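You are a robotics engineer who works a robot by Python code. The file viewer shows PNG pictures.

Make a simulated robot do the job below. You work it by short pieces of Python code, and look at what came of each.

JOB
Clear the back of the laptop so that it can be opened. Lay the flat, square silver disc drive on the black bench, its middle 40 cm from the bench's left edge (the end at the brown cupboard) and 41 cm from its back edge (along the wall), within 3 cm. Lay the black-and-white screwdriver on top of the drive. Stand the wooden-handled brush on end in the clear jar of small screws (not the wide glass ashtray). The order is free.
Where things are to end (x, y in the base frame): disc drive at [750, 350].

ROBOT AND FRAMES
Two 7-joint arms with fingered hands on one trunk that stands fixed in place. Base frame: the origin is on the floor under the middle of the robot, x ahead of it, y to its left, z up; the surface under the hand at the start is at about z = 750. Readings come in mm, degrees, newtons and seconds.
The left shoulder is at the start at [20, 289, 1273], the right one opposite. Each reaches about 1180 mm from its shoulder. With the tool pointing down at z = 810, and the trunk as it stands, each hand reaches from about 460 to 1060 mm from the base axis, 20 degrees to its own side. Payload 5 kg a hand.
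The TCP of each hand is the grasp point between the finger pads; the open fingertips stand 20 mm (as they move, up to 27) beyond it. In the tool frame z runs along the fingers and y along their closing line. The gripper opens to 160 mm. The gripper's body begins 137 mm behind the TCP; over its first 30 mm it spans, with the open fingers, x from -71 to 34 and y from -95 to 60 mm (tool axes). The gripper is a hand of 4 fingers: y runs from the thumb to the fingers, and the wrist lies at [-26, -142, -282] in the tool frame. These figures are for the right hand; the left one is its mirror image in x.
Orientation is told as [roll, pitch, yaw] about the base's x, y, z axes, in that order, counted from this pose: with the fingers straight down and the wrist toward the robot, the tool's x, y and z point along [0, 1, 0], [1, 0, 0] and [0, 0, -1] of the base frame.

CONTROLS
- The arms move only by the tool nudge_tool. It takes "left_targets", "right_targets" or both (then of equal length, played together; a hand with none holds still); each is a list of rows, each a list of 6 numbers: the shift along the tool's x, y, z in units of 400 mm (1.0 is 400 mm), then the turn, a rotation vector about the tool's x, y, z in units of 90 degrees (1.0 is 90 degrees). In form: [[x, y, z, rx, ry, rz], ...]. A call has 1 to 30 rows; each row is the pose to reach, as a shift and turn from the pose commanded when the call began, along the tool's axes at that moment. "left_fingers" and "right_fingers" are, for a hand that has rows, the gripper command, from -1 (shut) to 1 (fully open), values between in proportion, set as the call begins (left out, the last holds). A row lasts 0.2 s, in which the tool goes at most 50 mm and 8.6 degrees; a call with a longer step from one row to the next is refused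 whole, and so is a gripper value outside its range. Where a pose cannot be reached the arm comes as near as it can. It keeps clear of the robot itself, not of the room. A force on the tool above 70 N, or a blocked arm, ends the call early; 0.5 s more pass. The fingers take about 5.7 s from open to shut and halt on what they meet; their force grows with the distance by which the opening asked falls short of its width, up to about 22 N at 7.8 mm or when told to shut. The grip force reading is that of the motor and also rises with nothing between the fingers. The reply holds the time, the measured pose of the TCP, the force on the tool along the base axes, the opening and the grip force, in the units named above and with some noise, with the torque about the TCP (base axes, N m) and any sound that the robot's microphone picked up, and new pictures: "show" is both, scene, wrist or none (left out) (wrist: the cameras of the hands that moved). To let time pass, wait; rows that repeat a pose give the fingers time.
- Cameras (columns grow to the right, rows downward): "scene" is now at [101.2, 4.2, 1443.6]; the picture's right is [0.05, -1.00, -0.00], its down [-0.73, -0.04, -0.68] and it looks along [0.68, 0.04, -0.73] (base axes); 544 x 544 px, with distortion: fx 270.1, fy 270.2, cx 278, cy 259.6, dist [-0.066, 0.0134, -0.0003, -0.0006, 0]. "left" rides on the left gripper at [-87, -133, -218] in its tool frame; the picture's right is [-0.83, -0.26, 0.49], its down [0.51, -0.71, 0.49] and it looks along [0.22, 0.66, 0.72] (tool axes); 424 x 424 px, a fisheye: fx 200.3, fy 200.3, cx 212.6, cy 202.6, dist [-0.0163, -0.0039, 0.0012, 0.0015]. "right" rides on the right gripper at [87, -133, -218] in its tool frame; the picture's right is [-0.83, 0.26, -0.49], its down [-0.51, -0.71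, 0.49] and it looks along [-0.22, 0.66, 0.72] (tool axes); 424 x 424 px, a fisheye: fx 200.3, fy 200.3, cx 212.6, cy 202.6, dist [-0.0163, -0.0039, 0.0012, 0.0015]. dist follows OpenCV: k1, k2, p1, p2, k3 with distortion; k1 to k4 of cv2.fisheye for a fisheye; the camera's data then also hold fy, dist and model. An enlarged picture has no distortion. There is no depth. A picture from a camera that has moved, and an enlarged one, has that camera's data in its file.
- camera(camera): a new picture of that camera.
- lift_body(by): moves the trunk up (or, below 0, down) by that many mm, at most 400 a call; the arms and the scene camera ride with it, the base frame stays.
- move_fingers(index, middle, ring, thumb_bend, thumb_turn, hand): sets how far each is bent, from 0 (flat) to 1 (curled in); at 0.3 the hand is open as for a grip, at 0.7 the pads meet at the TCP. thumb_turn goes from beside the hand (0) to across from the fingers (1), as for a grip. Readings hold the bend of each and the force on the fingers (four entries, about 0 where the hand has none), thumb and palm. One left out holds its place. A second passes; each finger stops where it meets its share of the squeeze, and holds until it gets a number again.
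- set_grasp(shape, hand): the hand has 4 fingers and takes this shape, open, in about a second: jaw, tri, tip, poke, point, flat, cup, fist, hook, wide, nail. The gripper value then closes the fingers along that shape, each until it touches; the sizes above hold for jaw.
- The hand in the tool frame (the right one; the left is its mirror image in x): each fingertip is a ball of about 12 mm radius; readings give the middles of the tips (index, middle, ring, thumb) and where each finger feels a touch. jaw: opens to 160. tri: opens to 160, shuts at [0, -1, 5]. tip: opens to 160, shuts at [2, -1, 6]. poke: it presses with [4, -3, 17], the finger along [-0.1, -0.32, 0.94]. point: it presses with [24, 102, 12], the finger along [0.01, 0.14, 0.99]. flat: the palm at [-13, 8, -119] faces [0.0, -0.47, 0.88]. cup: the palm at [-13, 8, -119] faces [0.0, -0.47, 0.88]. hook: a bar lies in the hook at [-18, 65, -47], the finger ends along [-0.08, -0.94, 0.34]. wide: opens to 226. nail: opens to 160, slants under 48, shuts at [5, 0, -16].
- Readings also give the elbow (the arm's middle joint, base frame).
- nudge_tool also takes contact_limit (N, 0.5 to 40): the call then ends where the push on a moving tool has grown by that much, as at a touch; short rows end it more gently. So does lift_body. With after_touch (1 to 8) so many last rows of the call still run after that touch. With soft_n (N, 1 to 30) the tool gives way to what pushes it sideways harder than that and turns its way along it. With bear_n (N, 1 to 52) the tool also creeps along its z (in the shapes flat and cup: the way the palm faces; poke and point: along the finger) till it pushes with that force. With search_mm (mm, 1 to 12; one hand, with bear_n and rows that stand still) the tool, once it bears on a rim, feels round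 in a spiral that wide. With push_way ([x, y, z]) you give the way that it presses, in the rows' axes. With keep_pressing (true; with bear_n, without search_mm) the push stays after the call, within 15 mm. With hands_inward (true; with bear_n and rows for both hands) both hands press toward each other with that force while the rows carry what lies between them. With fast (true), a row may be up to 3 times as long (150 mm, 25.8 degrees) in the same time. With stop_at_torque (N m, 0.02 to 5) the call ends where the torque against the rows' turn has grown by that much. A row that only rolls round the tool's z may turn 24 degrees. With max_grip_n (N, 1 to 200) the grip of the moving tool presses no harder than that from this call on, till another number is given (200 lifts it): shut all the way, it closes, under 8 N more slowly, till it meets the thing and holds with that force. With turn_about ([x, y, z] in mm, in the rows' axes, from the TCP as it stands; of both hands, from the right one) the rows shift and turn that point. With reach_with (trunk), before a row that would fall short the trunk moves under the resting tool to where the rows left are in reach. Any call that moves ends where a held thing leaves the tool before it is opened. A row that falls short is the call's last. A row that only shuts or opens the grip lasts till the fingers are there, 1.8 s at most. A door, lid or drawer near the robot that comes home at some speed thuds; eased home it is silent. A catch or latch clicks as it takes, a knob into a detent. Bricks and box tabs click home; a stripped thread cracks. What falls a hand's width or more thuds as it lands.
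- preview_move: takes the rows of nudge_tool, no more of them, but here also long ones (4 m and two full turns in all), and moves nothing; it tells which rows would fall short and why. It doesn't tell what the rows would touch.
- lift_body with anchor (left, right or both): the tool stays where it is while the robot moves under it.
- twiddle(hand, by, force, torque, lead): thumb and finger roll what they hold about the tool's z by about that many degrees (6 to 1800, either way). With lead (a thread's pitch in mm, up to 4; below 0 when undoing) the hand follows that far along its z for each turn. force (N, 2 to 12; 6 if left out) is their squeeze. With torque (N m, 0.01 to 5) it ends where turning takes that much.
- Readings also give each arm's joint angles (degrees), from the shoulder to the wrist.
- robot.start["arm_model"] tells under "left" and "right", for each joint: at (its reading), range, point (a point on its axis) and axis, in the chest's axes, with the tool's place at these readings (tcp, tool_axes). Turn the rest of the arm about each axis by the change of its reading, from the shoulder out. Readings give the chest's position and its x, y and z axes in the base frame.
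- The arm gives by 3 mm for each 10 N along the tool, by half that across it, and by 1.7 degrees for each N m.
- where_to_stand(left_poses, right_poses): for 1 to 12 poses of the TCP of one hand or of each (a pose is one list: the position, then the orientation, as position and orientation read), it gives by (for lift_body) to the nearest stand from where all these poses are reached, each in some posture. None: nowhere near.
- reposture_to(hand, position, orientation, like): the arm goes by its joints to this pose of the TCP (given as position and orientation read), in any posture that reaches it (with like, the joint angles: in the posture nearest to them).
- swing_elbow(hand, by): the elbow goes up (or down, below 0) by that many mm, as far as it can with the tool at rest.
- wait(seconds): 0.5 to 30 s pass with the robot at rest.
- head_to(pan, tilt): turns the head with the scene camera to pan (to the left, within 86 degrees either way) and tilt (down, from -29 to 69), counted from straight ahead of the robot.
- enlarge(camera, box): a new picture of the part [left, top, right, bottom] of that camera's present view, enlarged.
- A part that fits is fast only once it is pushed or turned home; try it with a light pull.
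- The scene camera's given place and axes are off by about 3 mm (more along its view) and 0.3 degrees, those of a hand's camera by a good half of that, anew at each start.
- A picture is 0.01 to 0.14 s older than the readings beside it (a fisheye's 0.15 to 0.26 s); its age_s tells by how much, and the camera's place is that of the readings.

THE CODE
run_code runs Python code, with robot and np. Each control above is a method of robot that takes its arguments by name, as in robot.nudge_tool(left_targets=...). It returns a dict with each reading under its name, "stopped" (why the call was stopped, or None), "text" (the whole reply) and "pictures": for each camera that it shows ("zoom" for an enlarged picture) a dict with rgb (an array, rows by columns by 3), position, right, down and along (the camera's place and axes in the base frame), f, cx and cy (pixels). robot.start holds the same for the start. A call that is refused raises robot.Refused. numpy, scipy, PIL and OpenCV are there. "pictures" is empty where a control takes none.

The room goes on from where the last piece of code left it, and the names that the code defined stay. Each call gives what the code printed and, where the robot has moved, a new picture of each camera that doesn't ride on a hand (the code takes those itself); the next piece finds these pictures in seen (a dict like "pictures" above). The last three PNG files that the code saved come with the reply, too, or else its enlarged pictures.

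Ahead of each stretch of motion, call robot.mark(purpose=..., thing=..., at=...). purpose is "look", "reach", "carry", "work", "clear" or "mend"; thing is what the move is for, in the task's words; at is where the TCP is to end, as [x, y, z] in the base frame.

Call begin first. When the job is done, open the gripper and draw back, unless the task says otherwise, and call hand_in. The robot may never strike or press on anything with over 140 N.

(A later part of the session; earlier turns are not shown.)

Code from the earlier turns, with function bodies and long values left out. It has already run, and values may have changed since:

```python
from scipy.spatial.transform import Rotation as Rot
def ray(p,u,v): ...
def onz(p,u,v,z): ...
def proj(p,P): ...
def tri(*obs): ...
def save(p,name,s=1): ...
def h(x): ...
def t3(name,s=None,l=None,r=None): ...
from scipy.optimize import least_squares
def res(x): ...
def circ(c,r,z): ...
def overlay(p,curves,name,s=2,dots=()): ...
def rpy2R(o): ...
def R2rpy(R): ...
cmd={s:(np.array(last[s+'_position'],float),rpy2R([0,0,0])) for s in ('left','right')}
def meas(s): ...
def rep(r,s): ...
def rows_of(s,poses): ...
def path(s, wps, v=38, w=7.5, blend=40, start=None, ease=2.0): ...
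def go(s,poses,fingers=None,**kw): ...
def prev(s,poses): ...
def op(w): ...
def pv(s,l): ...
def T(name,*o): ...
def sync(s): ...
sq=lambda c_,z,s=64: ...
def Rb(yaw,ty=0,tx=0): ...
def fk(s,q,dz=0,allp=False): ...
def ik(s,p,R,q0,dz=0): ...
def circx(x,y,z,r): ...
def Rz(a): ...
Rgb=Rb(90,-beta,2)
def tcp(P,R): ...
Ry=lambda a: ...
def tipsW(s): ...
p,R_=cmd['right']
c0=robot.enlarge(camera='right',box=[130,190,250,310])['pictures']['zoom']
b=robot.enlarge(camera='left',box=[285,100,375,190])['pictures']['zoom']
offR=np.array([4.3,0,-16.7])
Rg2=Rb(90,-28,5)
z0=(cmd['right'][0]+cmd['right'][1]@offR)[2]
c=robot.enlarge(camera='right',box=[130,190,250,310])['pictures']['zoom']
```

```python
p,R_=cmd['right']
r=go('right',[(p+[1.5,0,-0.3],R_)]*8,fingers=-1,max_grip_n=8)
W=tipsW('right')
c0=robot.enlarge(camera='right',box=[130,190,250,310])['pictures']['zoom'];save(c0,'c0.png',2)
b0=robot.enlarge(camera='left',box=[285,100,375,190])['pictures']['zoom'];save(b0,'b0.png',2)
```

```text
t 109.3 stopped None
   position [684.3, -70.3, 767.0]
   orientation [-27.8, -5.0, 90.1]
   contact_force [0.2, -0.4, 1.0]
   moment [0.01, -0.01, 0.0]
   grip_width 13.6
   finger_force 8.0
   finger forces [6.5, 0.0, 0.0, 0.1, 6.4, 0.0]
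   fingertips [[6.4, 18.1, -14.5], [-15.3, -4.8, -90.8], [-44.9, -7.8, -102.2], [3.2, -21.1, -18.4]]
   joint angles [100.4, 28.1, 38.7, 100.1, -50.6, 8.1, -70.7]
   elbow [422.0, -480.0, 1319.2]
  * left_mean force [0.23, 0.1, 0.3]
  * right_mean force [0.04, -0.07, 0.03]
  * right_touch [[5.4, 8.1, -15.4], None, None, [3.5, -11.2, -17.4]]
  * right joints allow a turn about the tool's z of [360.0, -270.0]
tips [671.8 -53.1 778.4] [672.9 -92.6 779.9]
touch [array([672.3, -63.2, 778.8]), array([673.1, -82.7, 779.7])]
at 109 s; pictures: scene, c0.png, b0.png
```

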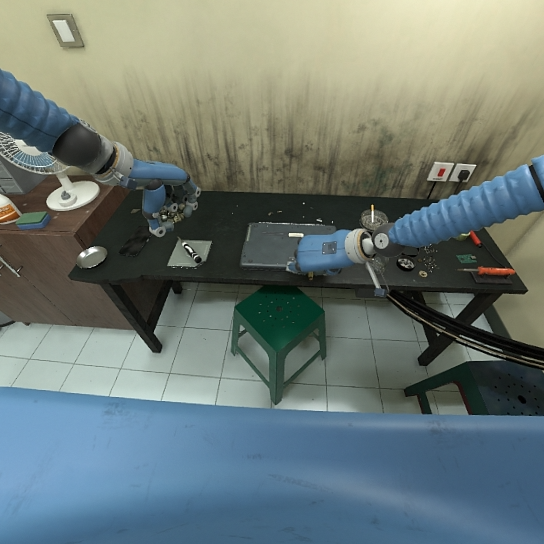

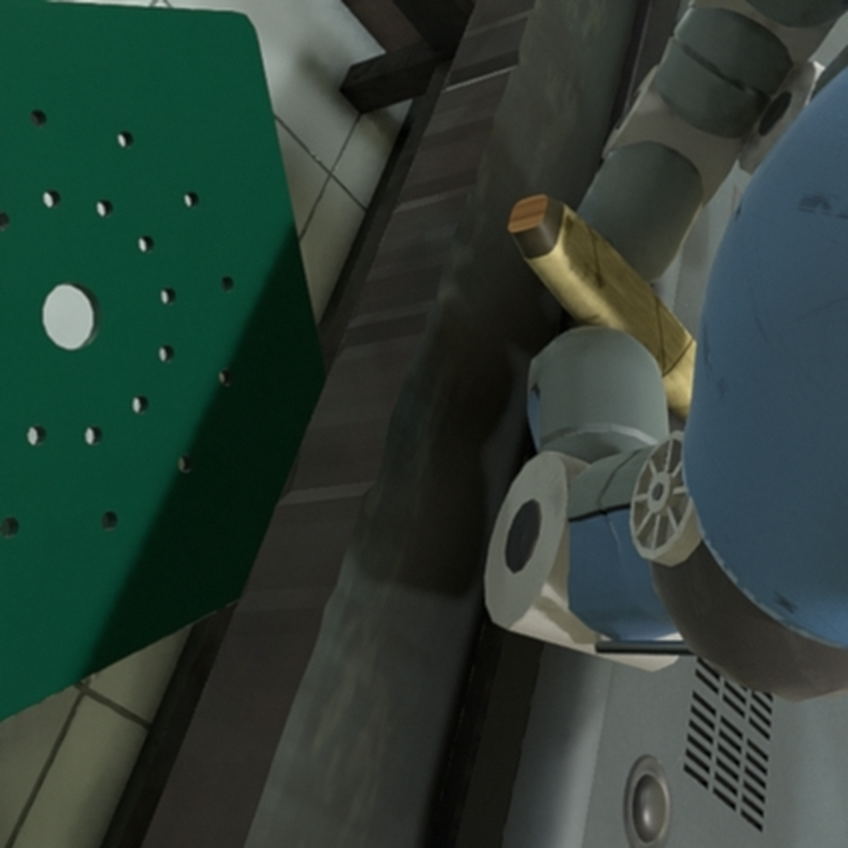

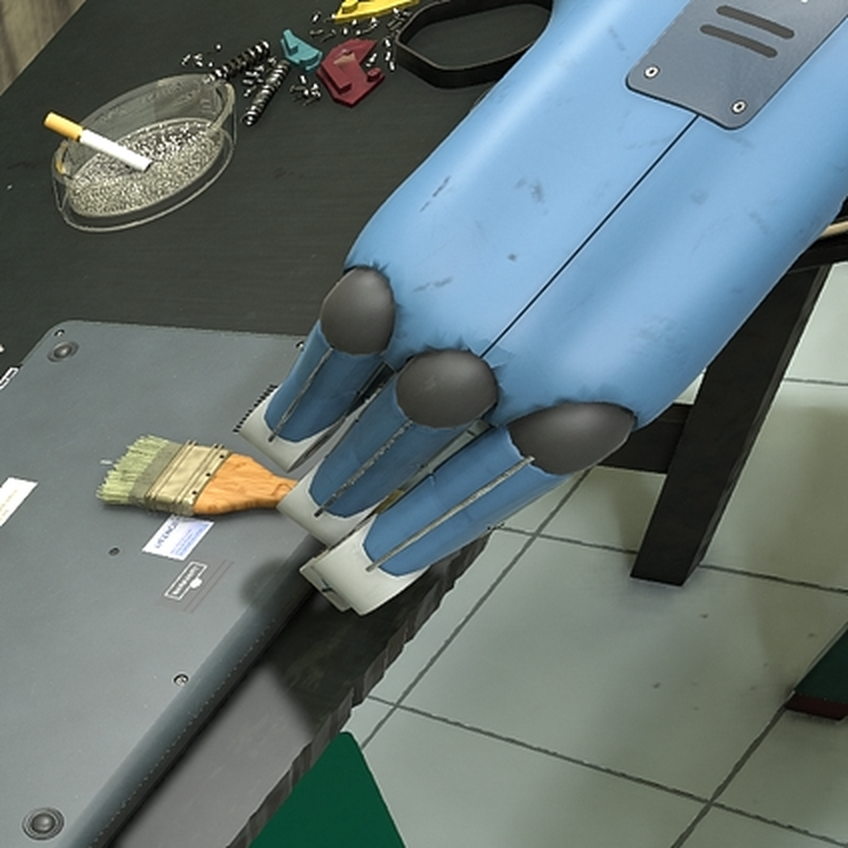

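```python
offR=np.array([4.6,-1.5,-16.5]);Rv=Rz(-80)@Ry(90)@Rg2
robot.mark(purpose='carry',thing='brush',at=[float(x) for x in tcp([724,-296,880],Rv)[0]])
Rgrip=meas('right')[1]
r=go('right',path('right',[tcp([673,-73,797],Ry(2)@Rg2),tcp([682,-82,852],Rz(-6)@Ry(26)@Rg2)],v=14,w=5,blend=10,ease=2.5))
W=tipsW('right')
c=robot.enlarge(camera='right',box=[130,190,250,310])['pictures']['zoom'];save(c,'c.png',2)
def brush_model():
    p,R_=meas('right');P=p+R_@offR;M=R_@Rgrip.T
    pts=np.array([[-33,0,2],[123,0,2],[123,19.5,2],[80,18,2],[80,-18,2],[123,-19.5,2],[123,0,2]],float)
    return (M@pts.T).T+P
b=robot.enlarge(camera='left',box=[285,80,385,180])['pictures']['zoom'];overlay(b,[brush_model()],'b.png')
```

```text
t 112.2 stopped None
   position [687.3, -78.7, 835.4]
   orientation [-2.2, -4.7, 81.8]
   contact_force [-0.4, -0.4, -1.1]
   moment [-0.01, 0.0, 0.0]
   grip_width 13.6
   finger_force 7.9
   finger forces [6.5, 0.0, 0.0, 0.1, 6.5, 0.1]
   fingertips [[6.4, 18.1, -14.5], [-14.9, -3.9, -92.0], [-45.1, -7.0, -102.9], [3.2, -21.1, -18.4]]
   joint angles [98.3, 32.0, 55.1, 87.3, -38.6, -28.3, -63.8]
   elbow [415.1, -501.4, 1312.4]
  * right_touch [[5.3, 8.4, -16.2], None, None, [3.7, -11.2, -17.3]]
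  * right joints allow a turn about the tool's z of [100.0, -130.0]
tips [682.8 -61.  851.1] [ 680.2 -100.4  851.9]
touch [array([682.4, -70.9, 852. ]), array([681.2, -90.5, 851.6])]
at 112 s; pictures: scene, c.png, b.png
```

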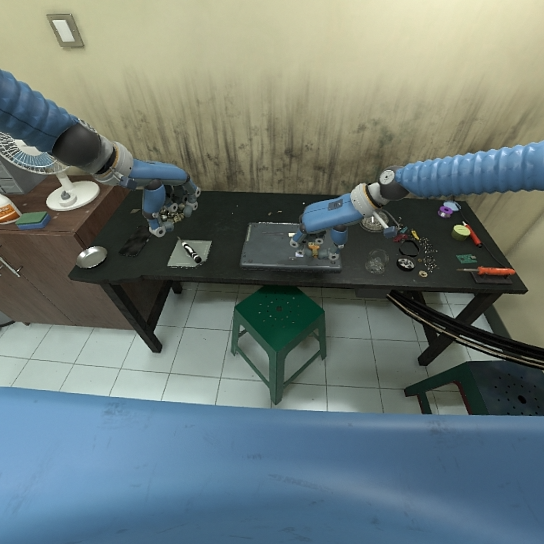

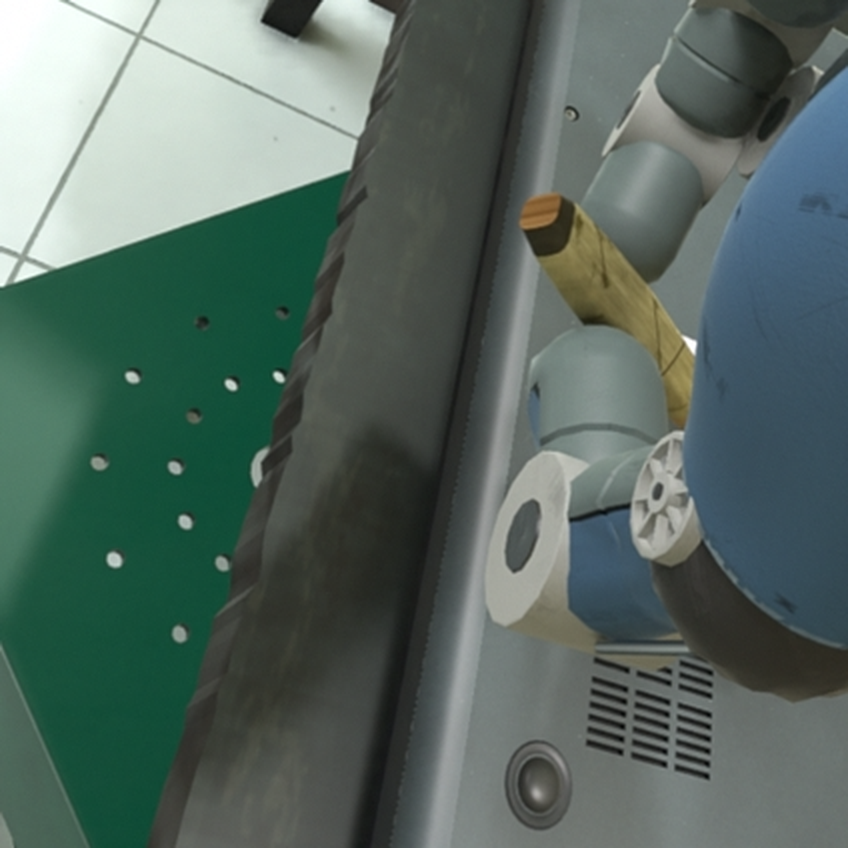

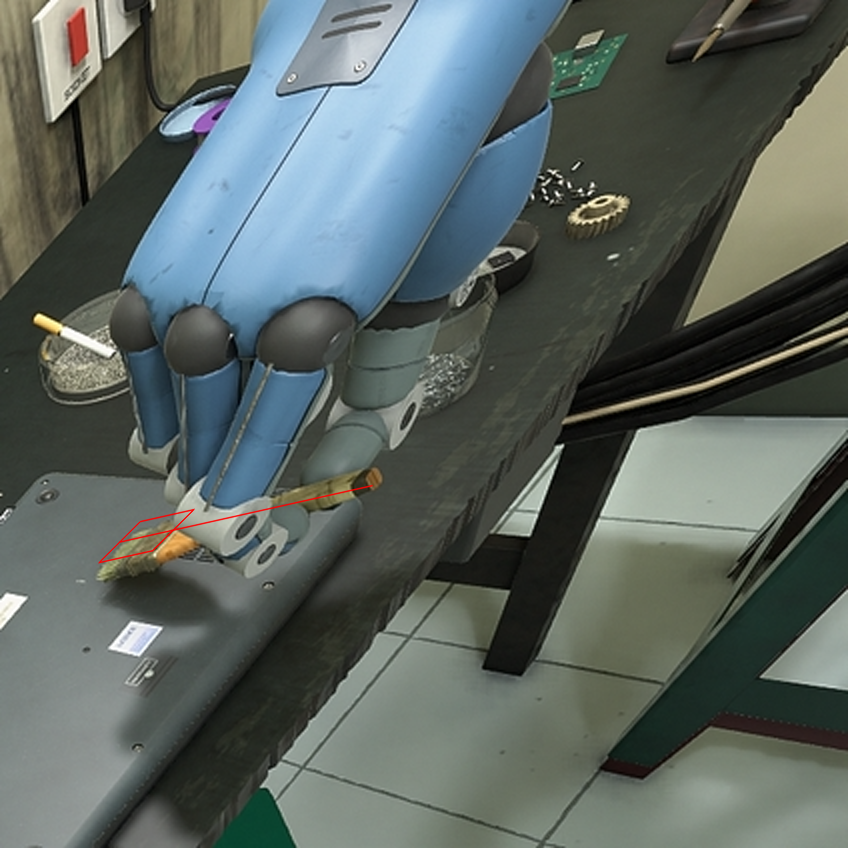

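```python
Rv=Rz(-80)@Ry(82)@Rg2
ps=path('right',[tcp([700,-140,935],Rz(-38)@Ry(55)@Rg2),tcp([718,-240,965],Rz(-68)@Ry(76)@Rg2),tcp([724,-297,958],Rv)],v=20,w=5.5,blend=25,ease=3)
prev('right',ps)
r=go('right',ps)
W=tipsW('right')
c=robot.enlarge(camera='right',box=[150,200,330,380])['pictures']['zoom'];overlay(c,[circ([724,-296],30,812)],'c.png')
b=robot.enlarge(camera='left',box=[305,45,385,125])['pictures']['zoom'];overlay(b,[brush_model(),circ([724,-296],30,812)],'b.png')
a=robot.enlarge(camera='scene',box=[335,185,435,285])['pictures']['zoom'];overlay(a,[brush_model(),circ([724,-296],30,812)],'a.png')
```

```text
21 every row is in reach
right fingertips at the last pose, as now bent (base frame): [[741.0, -292.0, 958.0], [726.0, -369.0, 986.0], [725.0, -395.0, 968.0], [702.0, -300.0, 956.0]]
t 117.6 stopped None
   position [723.7, -284.9, 943.1]
   orientation [54.1, -0.9, 4.9]
   contact_force [-0.1, 0.1, -0.4]
   moment [-0.06, 0.03, 0.0]
   grip_width 13.6
   finger_force 8.2
   finger forces [6.5, 0.0, 0.1, 0.0, 6.5, 0.0]
   fingertips [[6.4, 18.1, -14.5], [-14.9, -3.9, -92.0], [-45.1, -7.0, -102.9], [3.2, -21.1, -18.4]]
   joint angles [96.1, 63.0, 57.2, 91.3, -2.7, -21.7, -30.9]
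   elbow [247.8, -675.3, 1278.5]
  * right_touch [[5.3, 7.8, -16.6], None, None, [4.8, -11.8, -16.6]]
  * right joints allow a turn about the tool's z of [150.0, -90.0]
tips [ 742.2 -291.3  957.1] [ 703.6 -299.7  956.1]
touch [array([ 732.1, -294.6,  957.2]), array([ 712.6, -296.5,  956.5])]
at 118 s; pictures: scene, c.png, b.png, a.png
```

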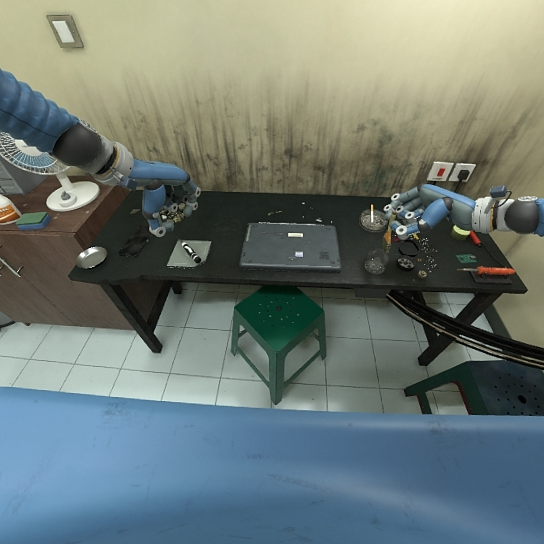

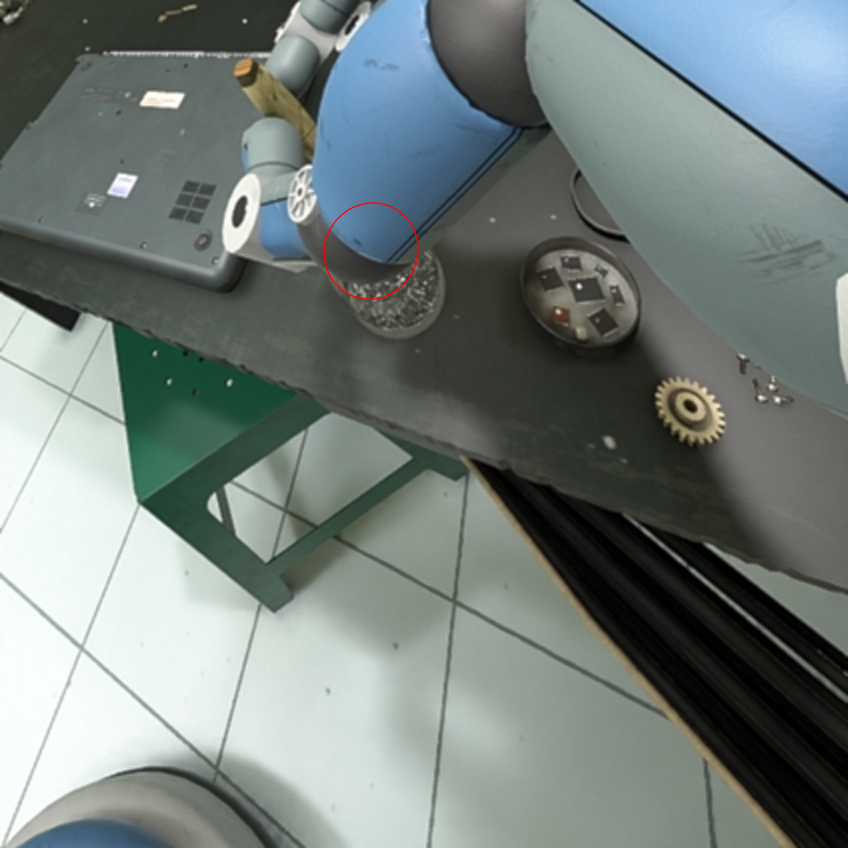

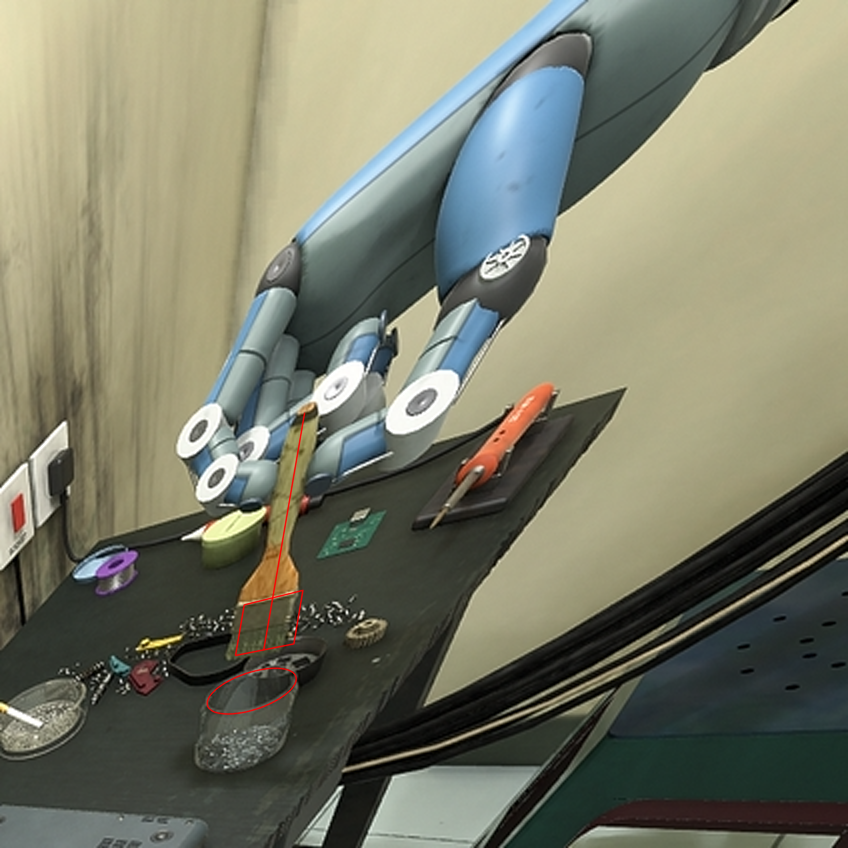

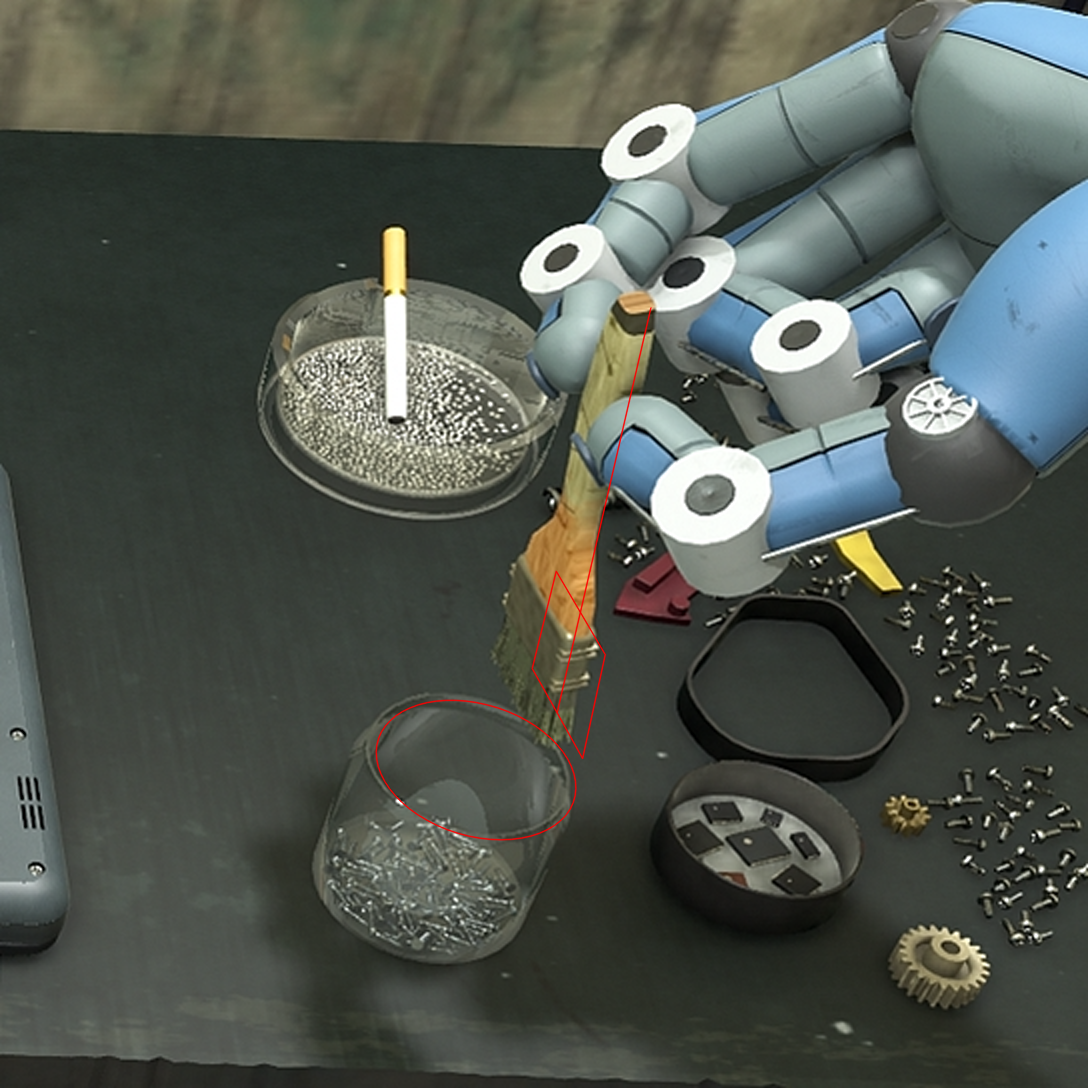

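```python
b2=robot.enlarge(camera='left',box=[326,74,370,118])['pictures']['zoom'];save(b2,'b2.png',2)
a2=robot.enlarge(camera='scene',box=[348,207,418,277])['pictures']['zoom'];save(a2,'a2.png',2)
```

```text
at 118 s; pictures: b2.png, a2.png
```

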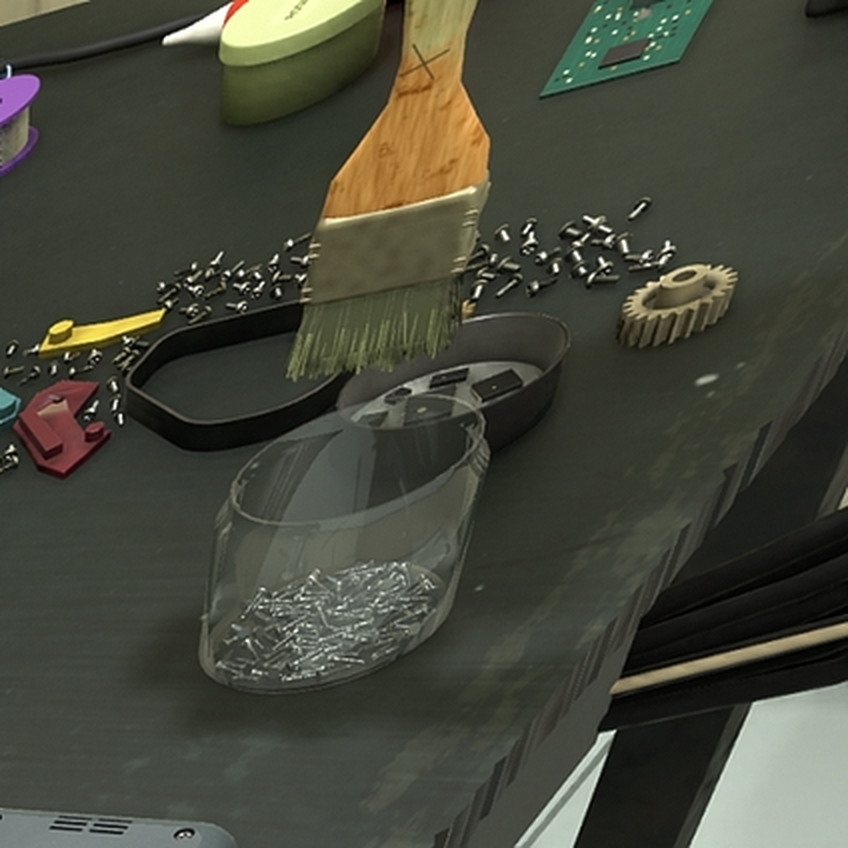

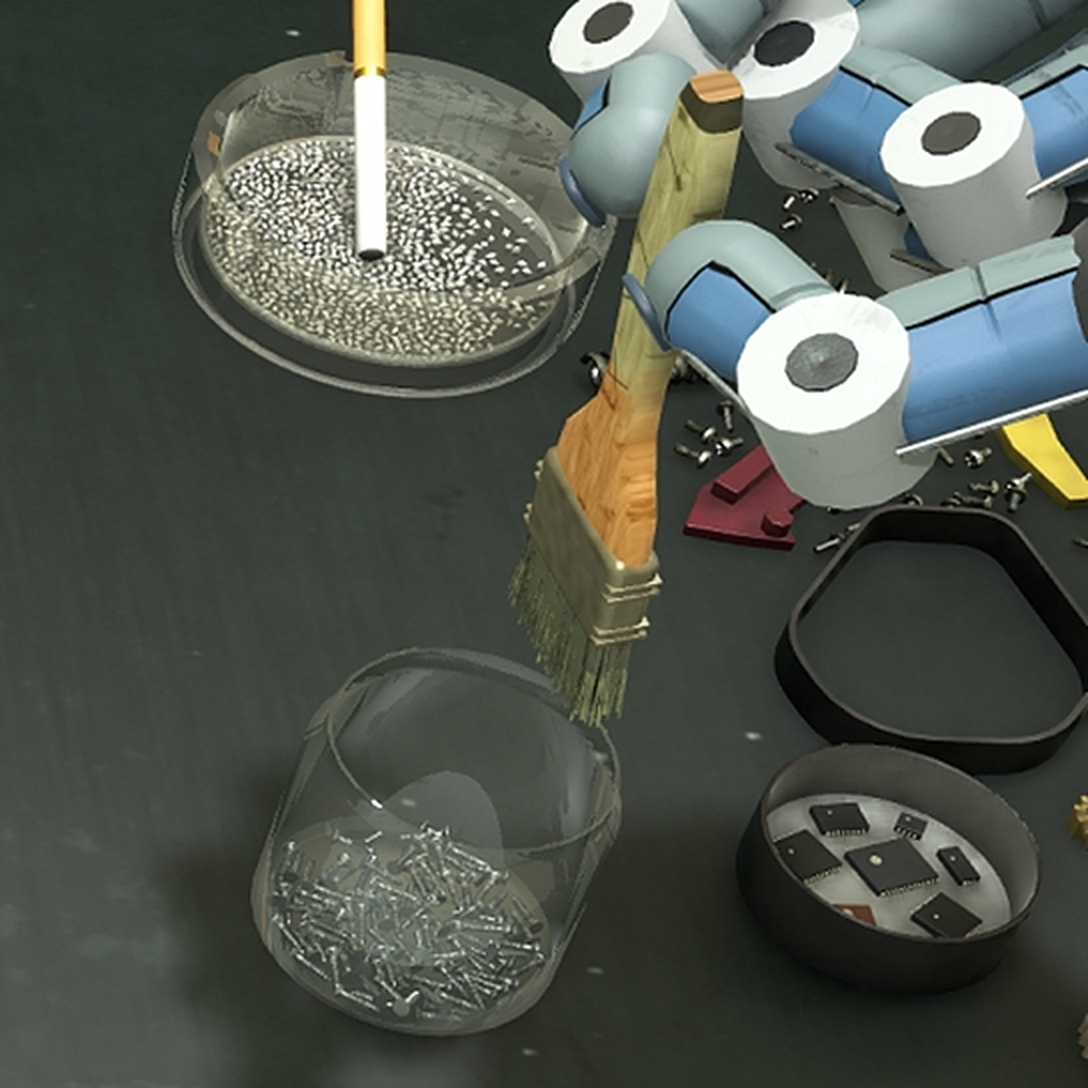

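```python
t1=T('tip far',(b2,288,381),(a2,510,594));t2=T('tip near',(b2,449,353),(a2,577,724))
f1=T('ferr far',(b2,322,219),(a2,550,449));f2=T('ferr near',(b2,478,188),(a2,614,570))
e=T('end',(b,310,408),(a2,717,86))
rA=[(425,650),(500,657),(360,675),(328,725),(345,775),(400,820),(520,850),(590,830),(617,780)]
rB=[(420,394),(470,405),(485,430),(450,470),(380,505),(290,524),(240,510),(233,488),(265,448),(340,410)]
def res(x):
    o=[]
    for p,pts in ((a2,rA),(b2,rB)):
        for u,v in pts:
            P=onz(p,h(u),h(v),x[2]); o.append(np.hypot(P[0]-x[0],P[1]-x[1])-x[3])
    return o
f=least_squares(res,[724,-296,812,30]);print(f.x,np.round(f.fun,1))
print('tip face mid',(t1+t2)/2,'ferr face mid',(f1+f2)/2,'yaw',np.degrees(np.arctan2(*(f1-f2)[[1,0]])))
print('thick',onz(a2,h(577),h(724),t2[2]),onz(a2,h(622),h(715),t2[2]),onz(a2,h(610),h(570),f2[2]),onz(a2,h(657),h(560),f2[2]))
print('screw bed',T('bed',(b2,330,622),(a2,405,920)))
```

```text
tip far [ 746.5 -298.7  838.3] [0.3, 0.3]
tip near [ 708.2 -304.7  837.8] [0.4, 0.4]
ferr far [ 741.6 -293.   885.3] [0.5, 0.5]
ferr near [ 707.9 -299.1  883.2] [0.4, 0.4]
end [ 718.  -287.1  993.1] [0.8, 0.8]
[ 722.562 -292.365  815.744   30.056] [-0.2  0.4 -0.9  0.5  0.7 -0.1  0.   0.4 -0.3  0.2 -0.5  0.4 -0.3 -0.7
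  0.3  0.   0.   0.   0. ]
tip face mid [ 727.35 -301.7   838.05] ferr face mid [ 724.75 -296.05  884.25] yaw 10.259955556421456
thick [ 708.701 -304.95   837.8  ] [ 711.858 -314.93   837.8  ] [ 707.208 -298.019  883.2  ] [ 710.652 -308.104  883.2  ]
bed [ 720.1 -291.2  761.7] [0.5, 0.5]
screw bed [ 720.1 -291.2  761.7]
at 118 s; pictures: none, as the robot has not moved
```

```python
sync('right');p0,Rh=cmd['right']
tip=np.array([728.2,-306.6,838]);tipT=Rh.T@(tip-p0);ax=(e-tip)/np.linalg.norm(e-tip)
n=np.array([-0.178,0.984,0]);J=np.array([722.6,-292.4,0])
def bpose(s,z,th):
    d=n*np.sin(np.radians(th))+[0,0,np.cos(np.radians(th))]
    v=np.cross(ax,d);Q=Rot.from_rotvec(v/np.linalg.norm(v)*np.arcsin(np.linalg.norm(v))).as_matrix()@Rh
    return (J+n*s+[0,0,z]-Q@tipT,Q)
r=go('right',path('right',[bpose(1,828,8),bpose(2,806,8)],v=7,w=1.5,blend=4,ease=1.5),contact_limit=3)
p,R_=meas('right');print('tip',p+R_@tipT)
b2=robot.enlarge(camera='left',box=[326,74,370,118])['pictures']['zoom'];save(b2,'b2.png',2)
a2=robot.enlarge(camera='scene',box=[348,207,418,277])['pictures']['zoom'];save(a2,'a2.png',2)
```

```text
t 119.9 stopped None
   position [722.7, -268.3, 911.5]
   orientation [53.5, 1.7, 4.6]
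   contact_force [-0.1, 0.0, 0.1]
   moment [0.03, 0.01, -0.01]
   grip_width 13.0
   finger_force 8.2
   finger forces [6.7, 0.0, 0.0, 0.0, 6.7, 0.0]
   fingertips [[6.4, 18.1, -14.5], [-14.9, -3.9, -92.0], [-45.1, -7.0, -102.9], [4.5, -23.0, -18.6]]
   joint angles [93.9, 60.7, 56.8, 90.9, -2.0, -19.8, -30.7]
   elbow [262.3, -665.0, 1272.2]
  * right_touch [[5.3, 8.6, -14.3], None, None, [3.9, -10.8, -17.4]]
  * right joints allow a turn about the tool's z of [150.0, -90.0]
tip [ 722.427 -291.501  806.625]
at 120 s; pictures: scene, b2.png, a2.png
```

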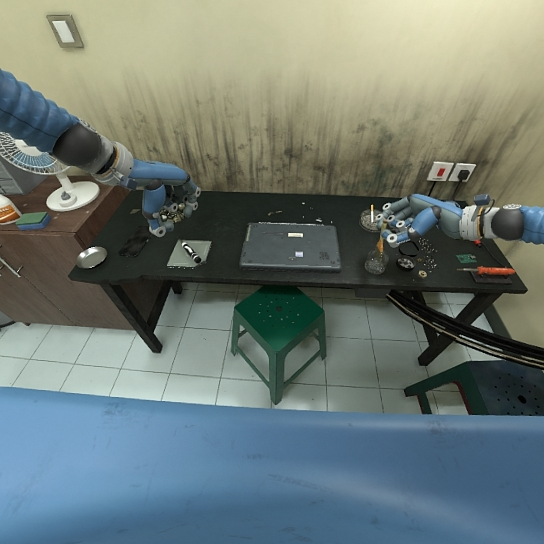

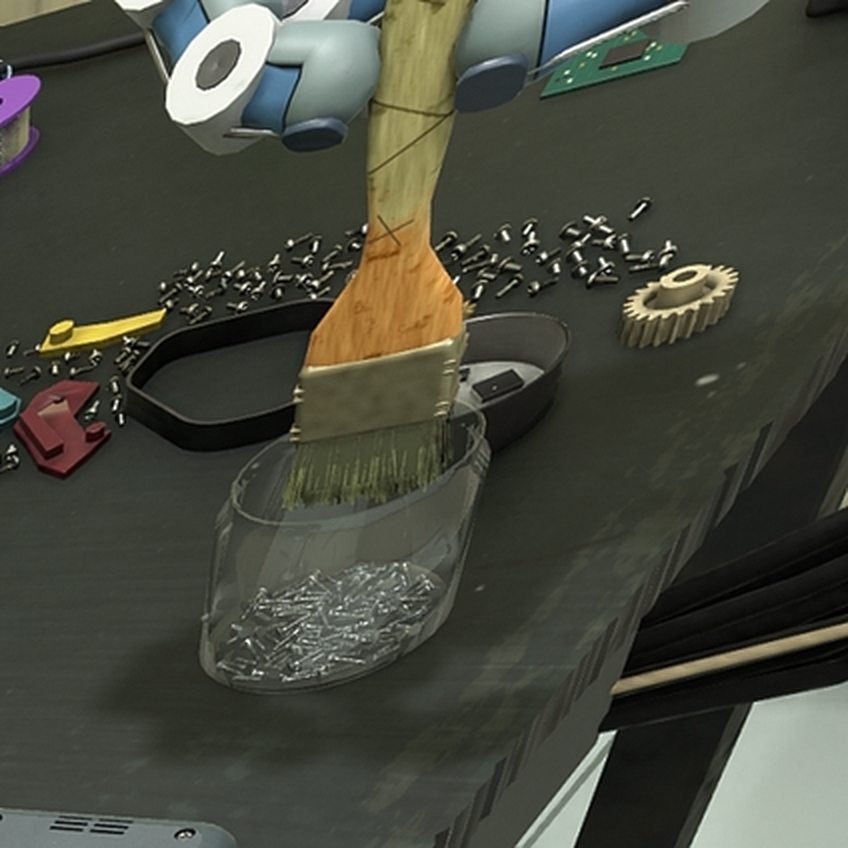

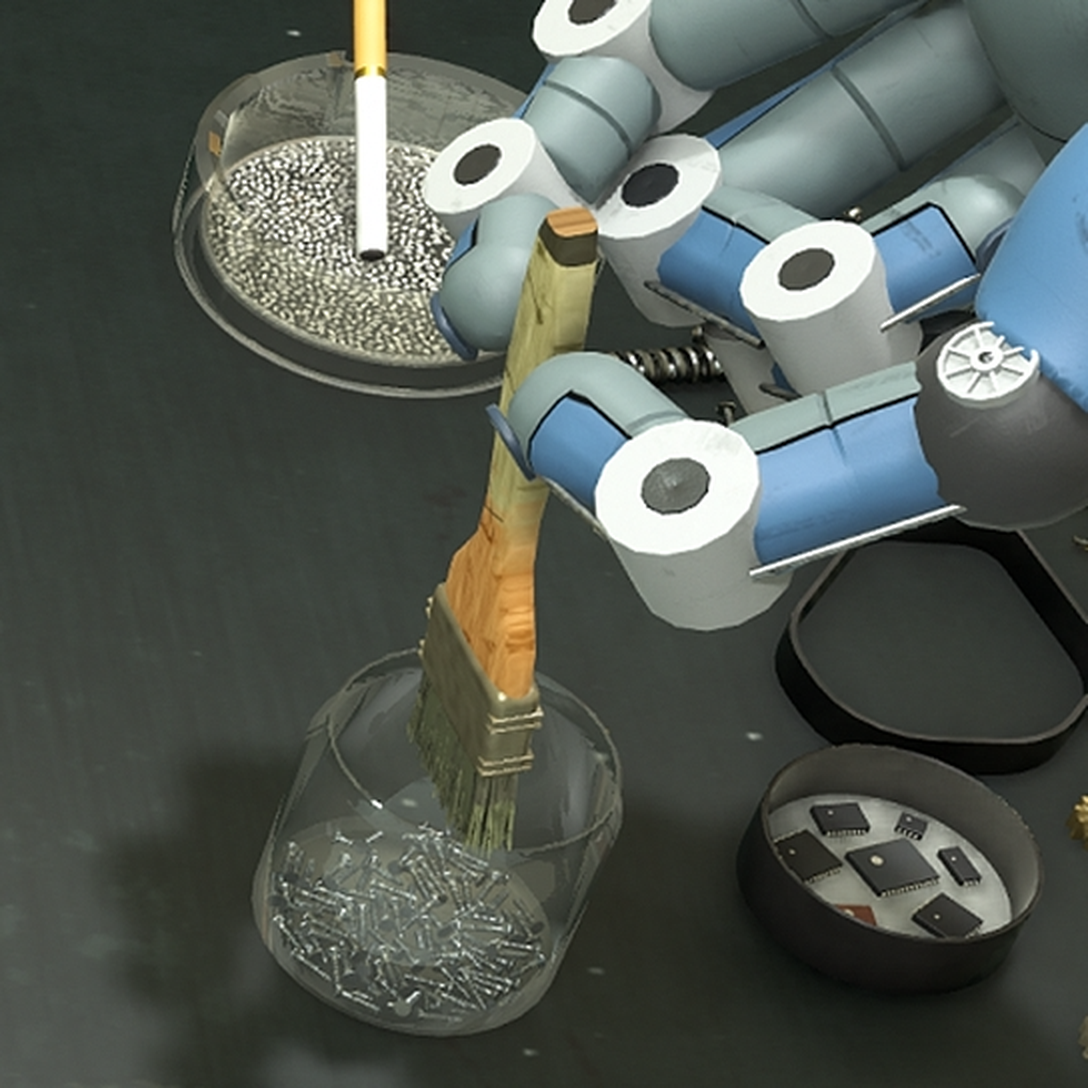

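```python
ps=[bpose(s,z,th) for s,z,th in ((2.3,802,8.3),(2.6,797,8.6),(3,792,9),(3.3,787,9.4),(3.6,782,9.8),(4,777,10.2),(4.3,773,10.6),(4.5,770,11))]
ps+=[bpose(4.5,z,11) for z in np.arange(768,750,-1.5)]
r=go('right',ps,contact_limit=1.8)
p,R_=meas('right');print('tip',p+R_@tipT)
b2=robot.enlarge(camera='left',box=[326,74,370,118])['pictures']['zoom'];save(b2,'b2.png',2)
a2=robot.enlarge(camera='scene',box=[348,207,418,277])['pictures']['zoom'];save(a2,'a2.png',2)
```

```text
t 124.0 stopped stopped in row 18 (right hand): the force on the tool changed by as much as was asked; the commanded pose now lies on the row's line, as far along as the tool got
   position [719.2, -260.7, 862.5]
   orientation [50.6, 1.5, 4.6]
   contact_force [-1.3, 0.0, 0.4]
   moment [0.01, 0.06, 0.0]
   grip_width 12.9
   finger_force 8.0
   finger forces [6.8, 0.0, 0.1, 0.0, 7.1, 0.0]
   fingertips [[6.4, 18.1, -14.5], [-14.9, -3.9, -92.0], [-45.1, -7.0, -102.9], [4.2, -21.5, -17.1]]
   joint angles [89.1, 58.8, 58.4, 89.8, -2.0, -16.5, -34.3]
   elbow [277.1, -655.7, 1251.7]
  * right_touch [[6.1, 8.6, -15.1], None, None, [4.1, -10.8, -16.0]]
  * right joints allow a turn about the tool's z of [150.0, -80.0]
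  * stopped in row 18 (right hand) the force on the tool changed by as much as was asked; the commanded pose now lies on the row's line, as far along as the tool got
tip [ 719.749 -289.13   758.921]
at 125 s; pictures: scene, b2.png, a2.png
```

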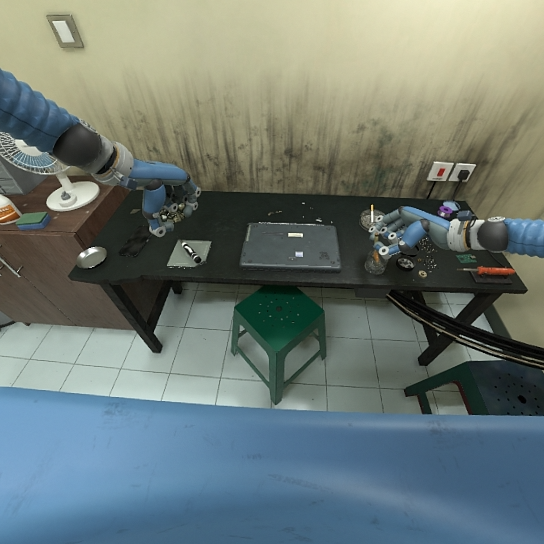

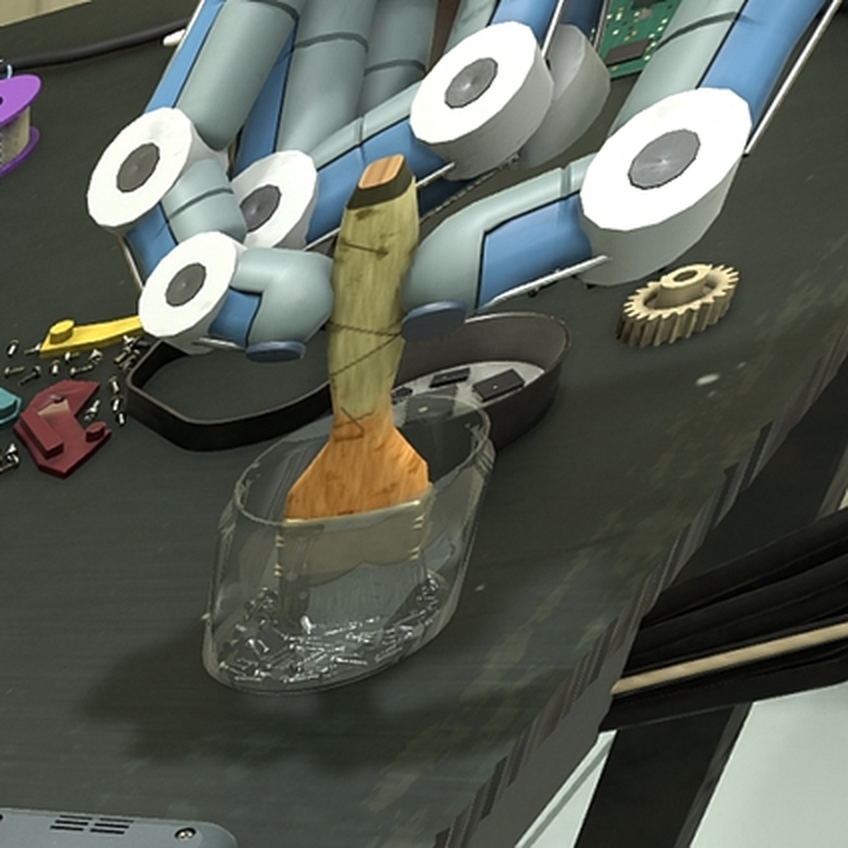

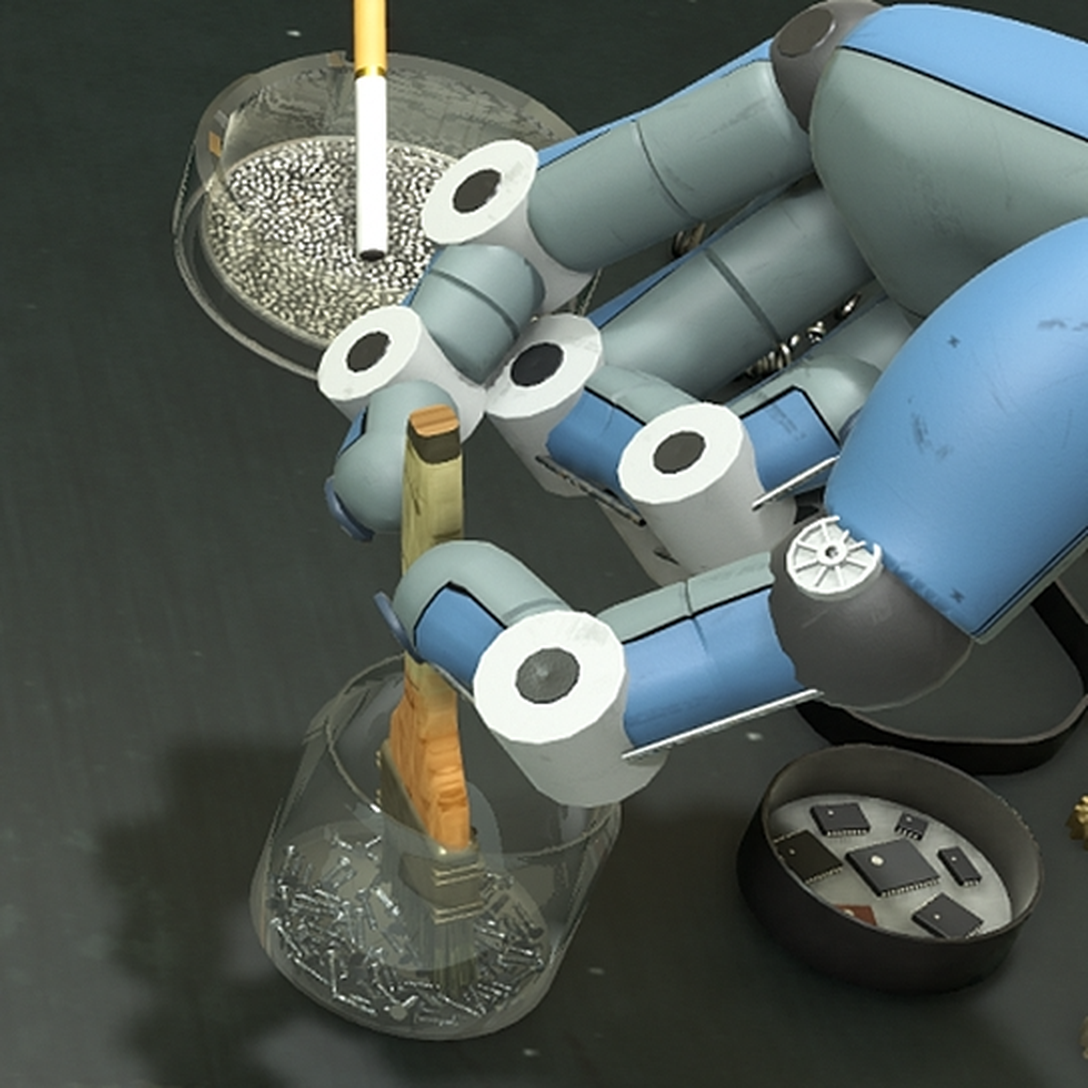

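```python
f1=T('ferr far',(b2,284,520),(a2,385,745));f2=T('ferr near',(b2,420,503),(a2,432,852))
e2=T('end',(b2,382,171),(a2,433,421))
fm=(f1+f2)/2-5*n+[0,0,1.3];d=(e2-fm)/np.linalg.norm(e2-fm);print('lean',np.degrees(np.arcsin(d@n)),d)
foot=e2-d*156.5;print('foot',foot,(foot-J)@n)
atrim=e2+d*(815.7-e2[2])/d[2];print('axis at rim',atrim,(atrim-J)@n)
```

```text
ferr far [ 732.7 -277.9  806.2] [0.9, 0.9]
ferr near [ 698.7 -280.8  807.9] [0.3, 0.3]
end [ 715.6 -256.4  913.4] [0.1, 0.1]
lean 14.710734053330366 [-0.009  0.256  0.967]
foot [ 717.025 -296.53   762.139] -3.0714773653702596
axis at rim [ 716.521 -282.32   815.7  ] 11.000801427891435
at 125 s; pictures: none, as the robot has not moved
```

```python
sync('right');p0,Rh=cmd['right']
tipT=Rh.T@(foot-p0);ax=d
r=go('right',[(p0+[0.5,0,3],Rh),bpose(-1,767,13),bpose(1.5,767,11),bpose(3.5,767,9.2),bpose(5,766.5,8)],contact_limit=3)
p,R_=meas('right');print('tip',p+R_@tipT)
b2=robot.enlarge(camera='left',box=[326,74,370,118])['pictures']['zoom'];save(b2,'b2.png',2)
a2=robot.enlarge(camera='scene',box=[348,207,418,277])['pictures']['zoom'];save(a2,'a2.png',2)
```

```text
t 129.3 stopped None
   position [722.8, -263.1, 871.1]
   orientation [57.4, -0.3, 4.7]
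   contact_force [1.1, -0.9, 0.0]
   moment [0.02, -0.03, 0.0]
   grip_width 12.9
   finger_force 7.9
   finger forces [6.6, 0.0, 0.0, 0.1, 6.7, 0.0]
   fingertips [[6.4, 18.1, -14.5], [-14.9, -3.9, -92.0], [-45.1, -7.0, -102.9], [4.2, -21.5, -17.1]]
   joint angles [79.4, 60.2, 69.2, 86.2, 3.7, -22.4, -40.9]
   elbow [261.4, -662.4, 1217.8]
  * right_touch [[4.7, 7.4, -14.5], None, None, [3.0, -10.5, -16.3]]
  * right joints allow a turn about the tool's z of [150.0, -70.0]
tip [ 722.855 -286.57   767.129]
at 130 s; pictures: scene, b2.png, a2.png
```

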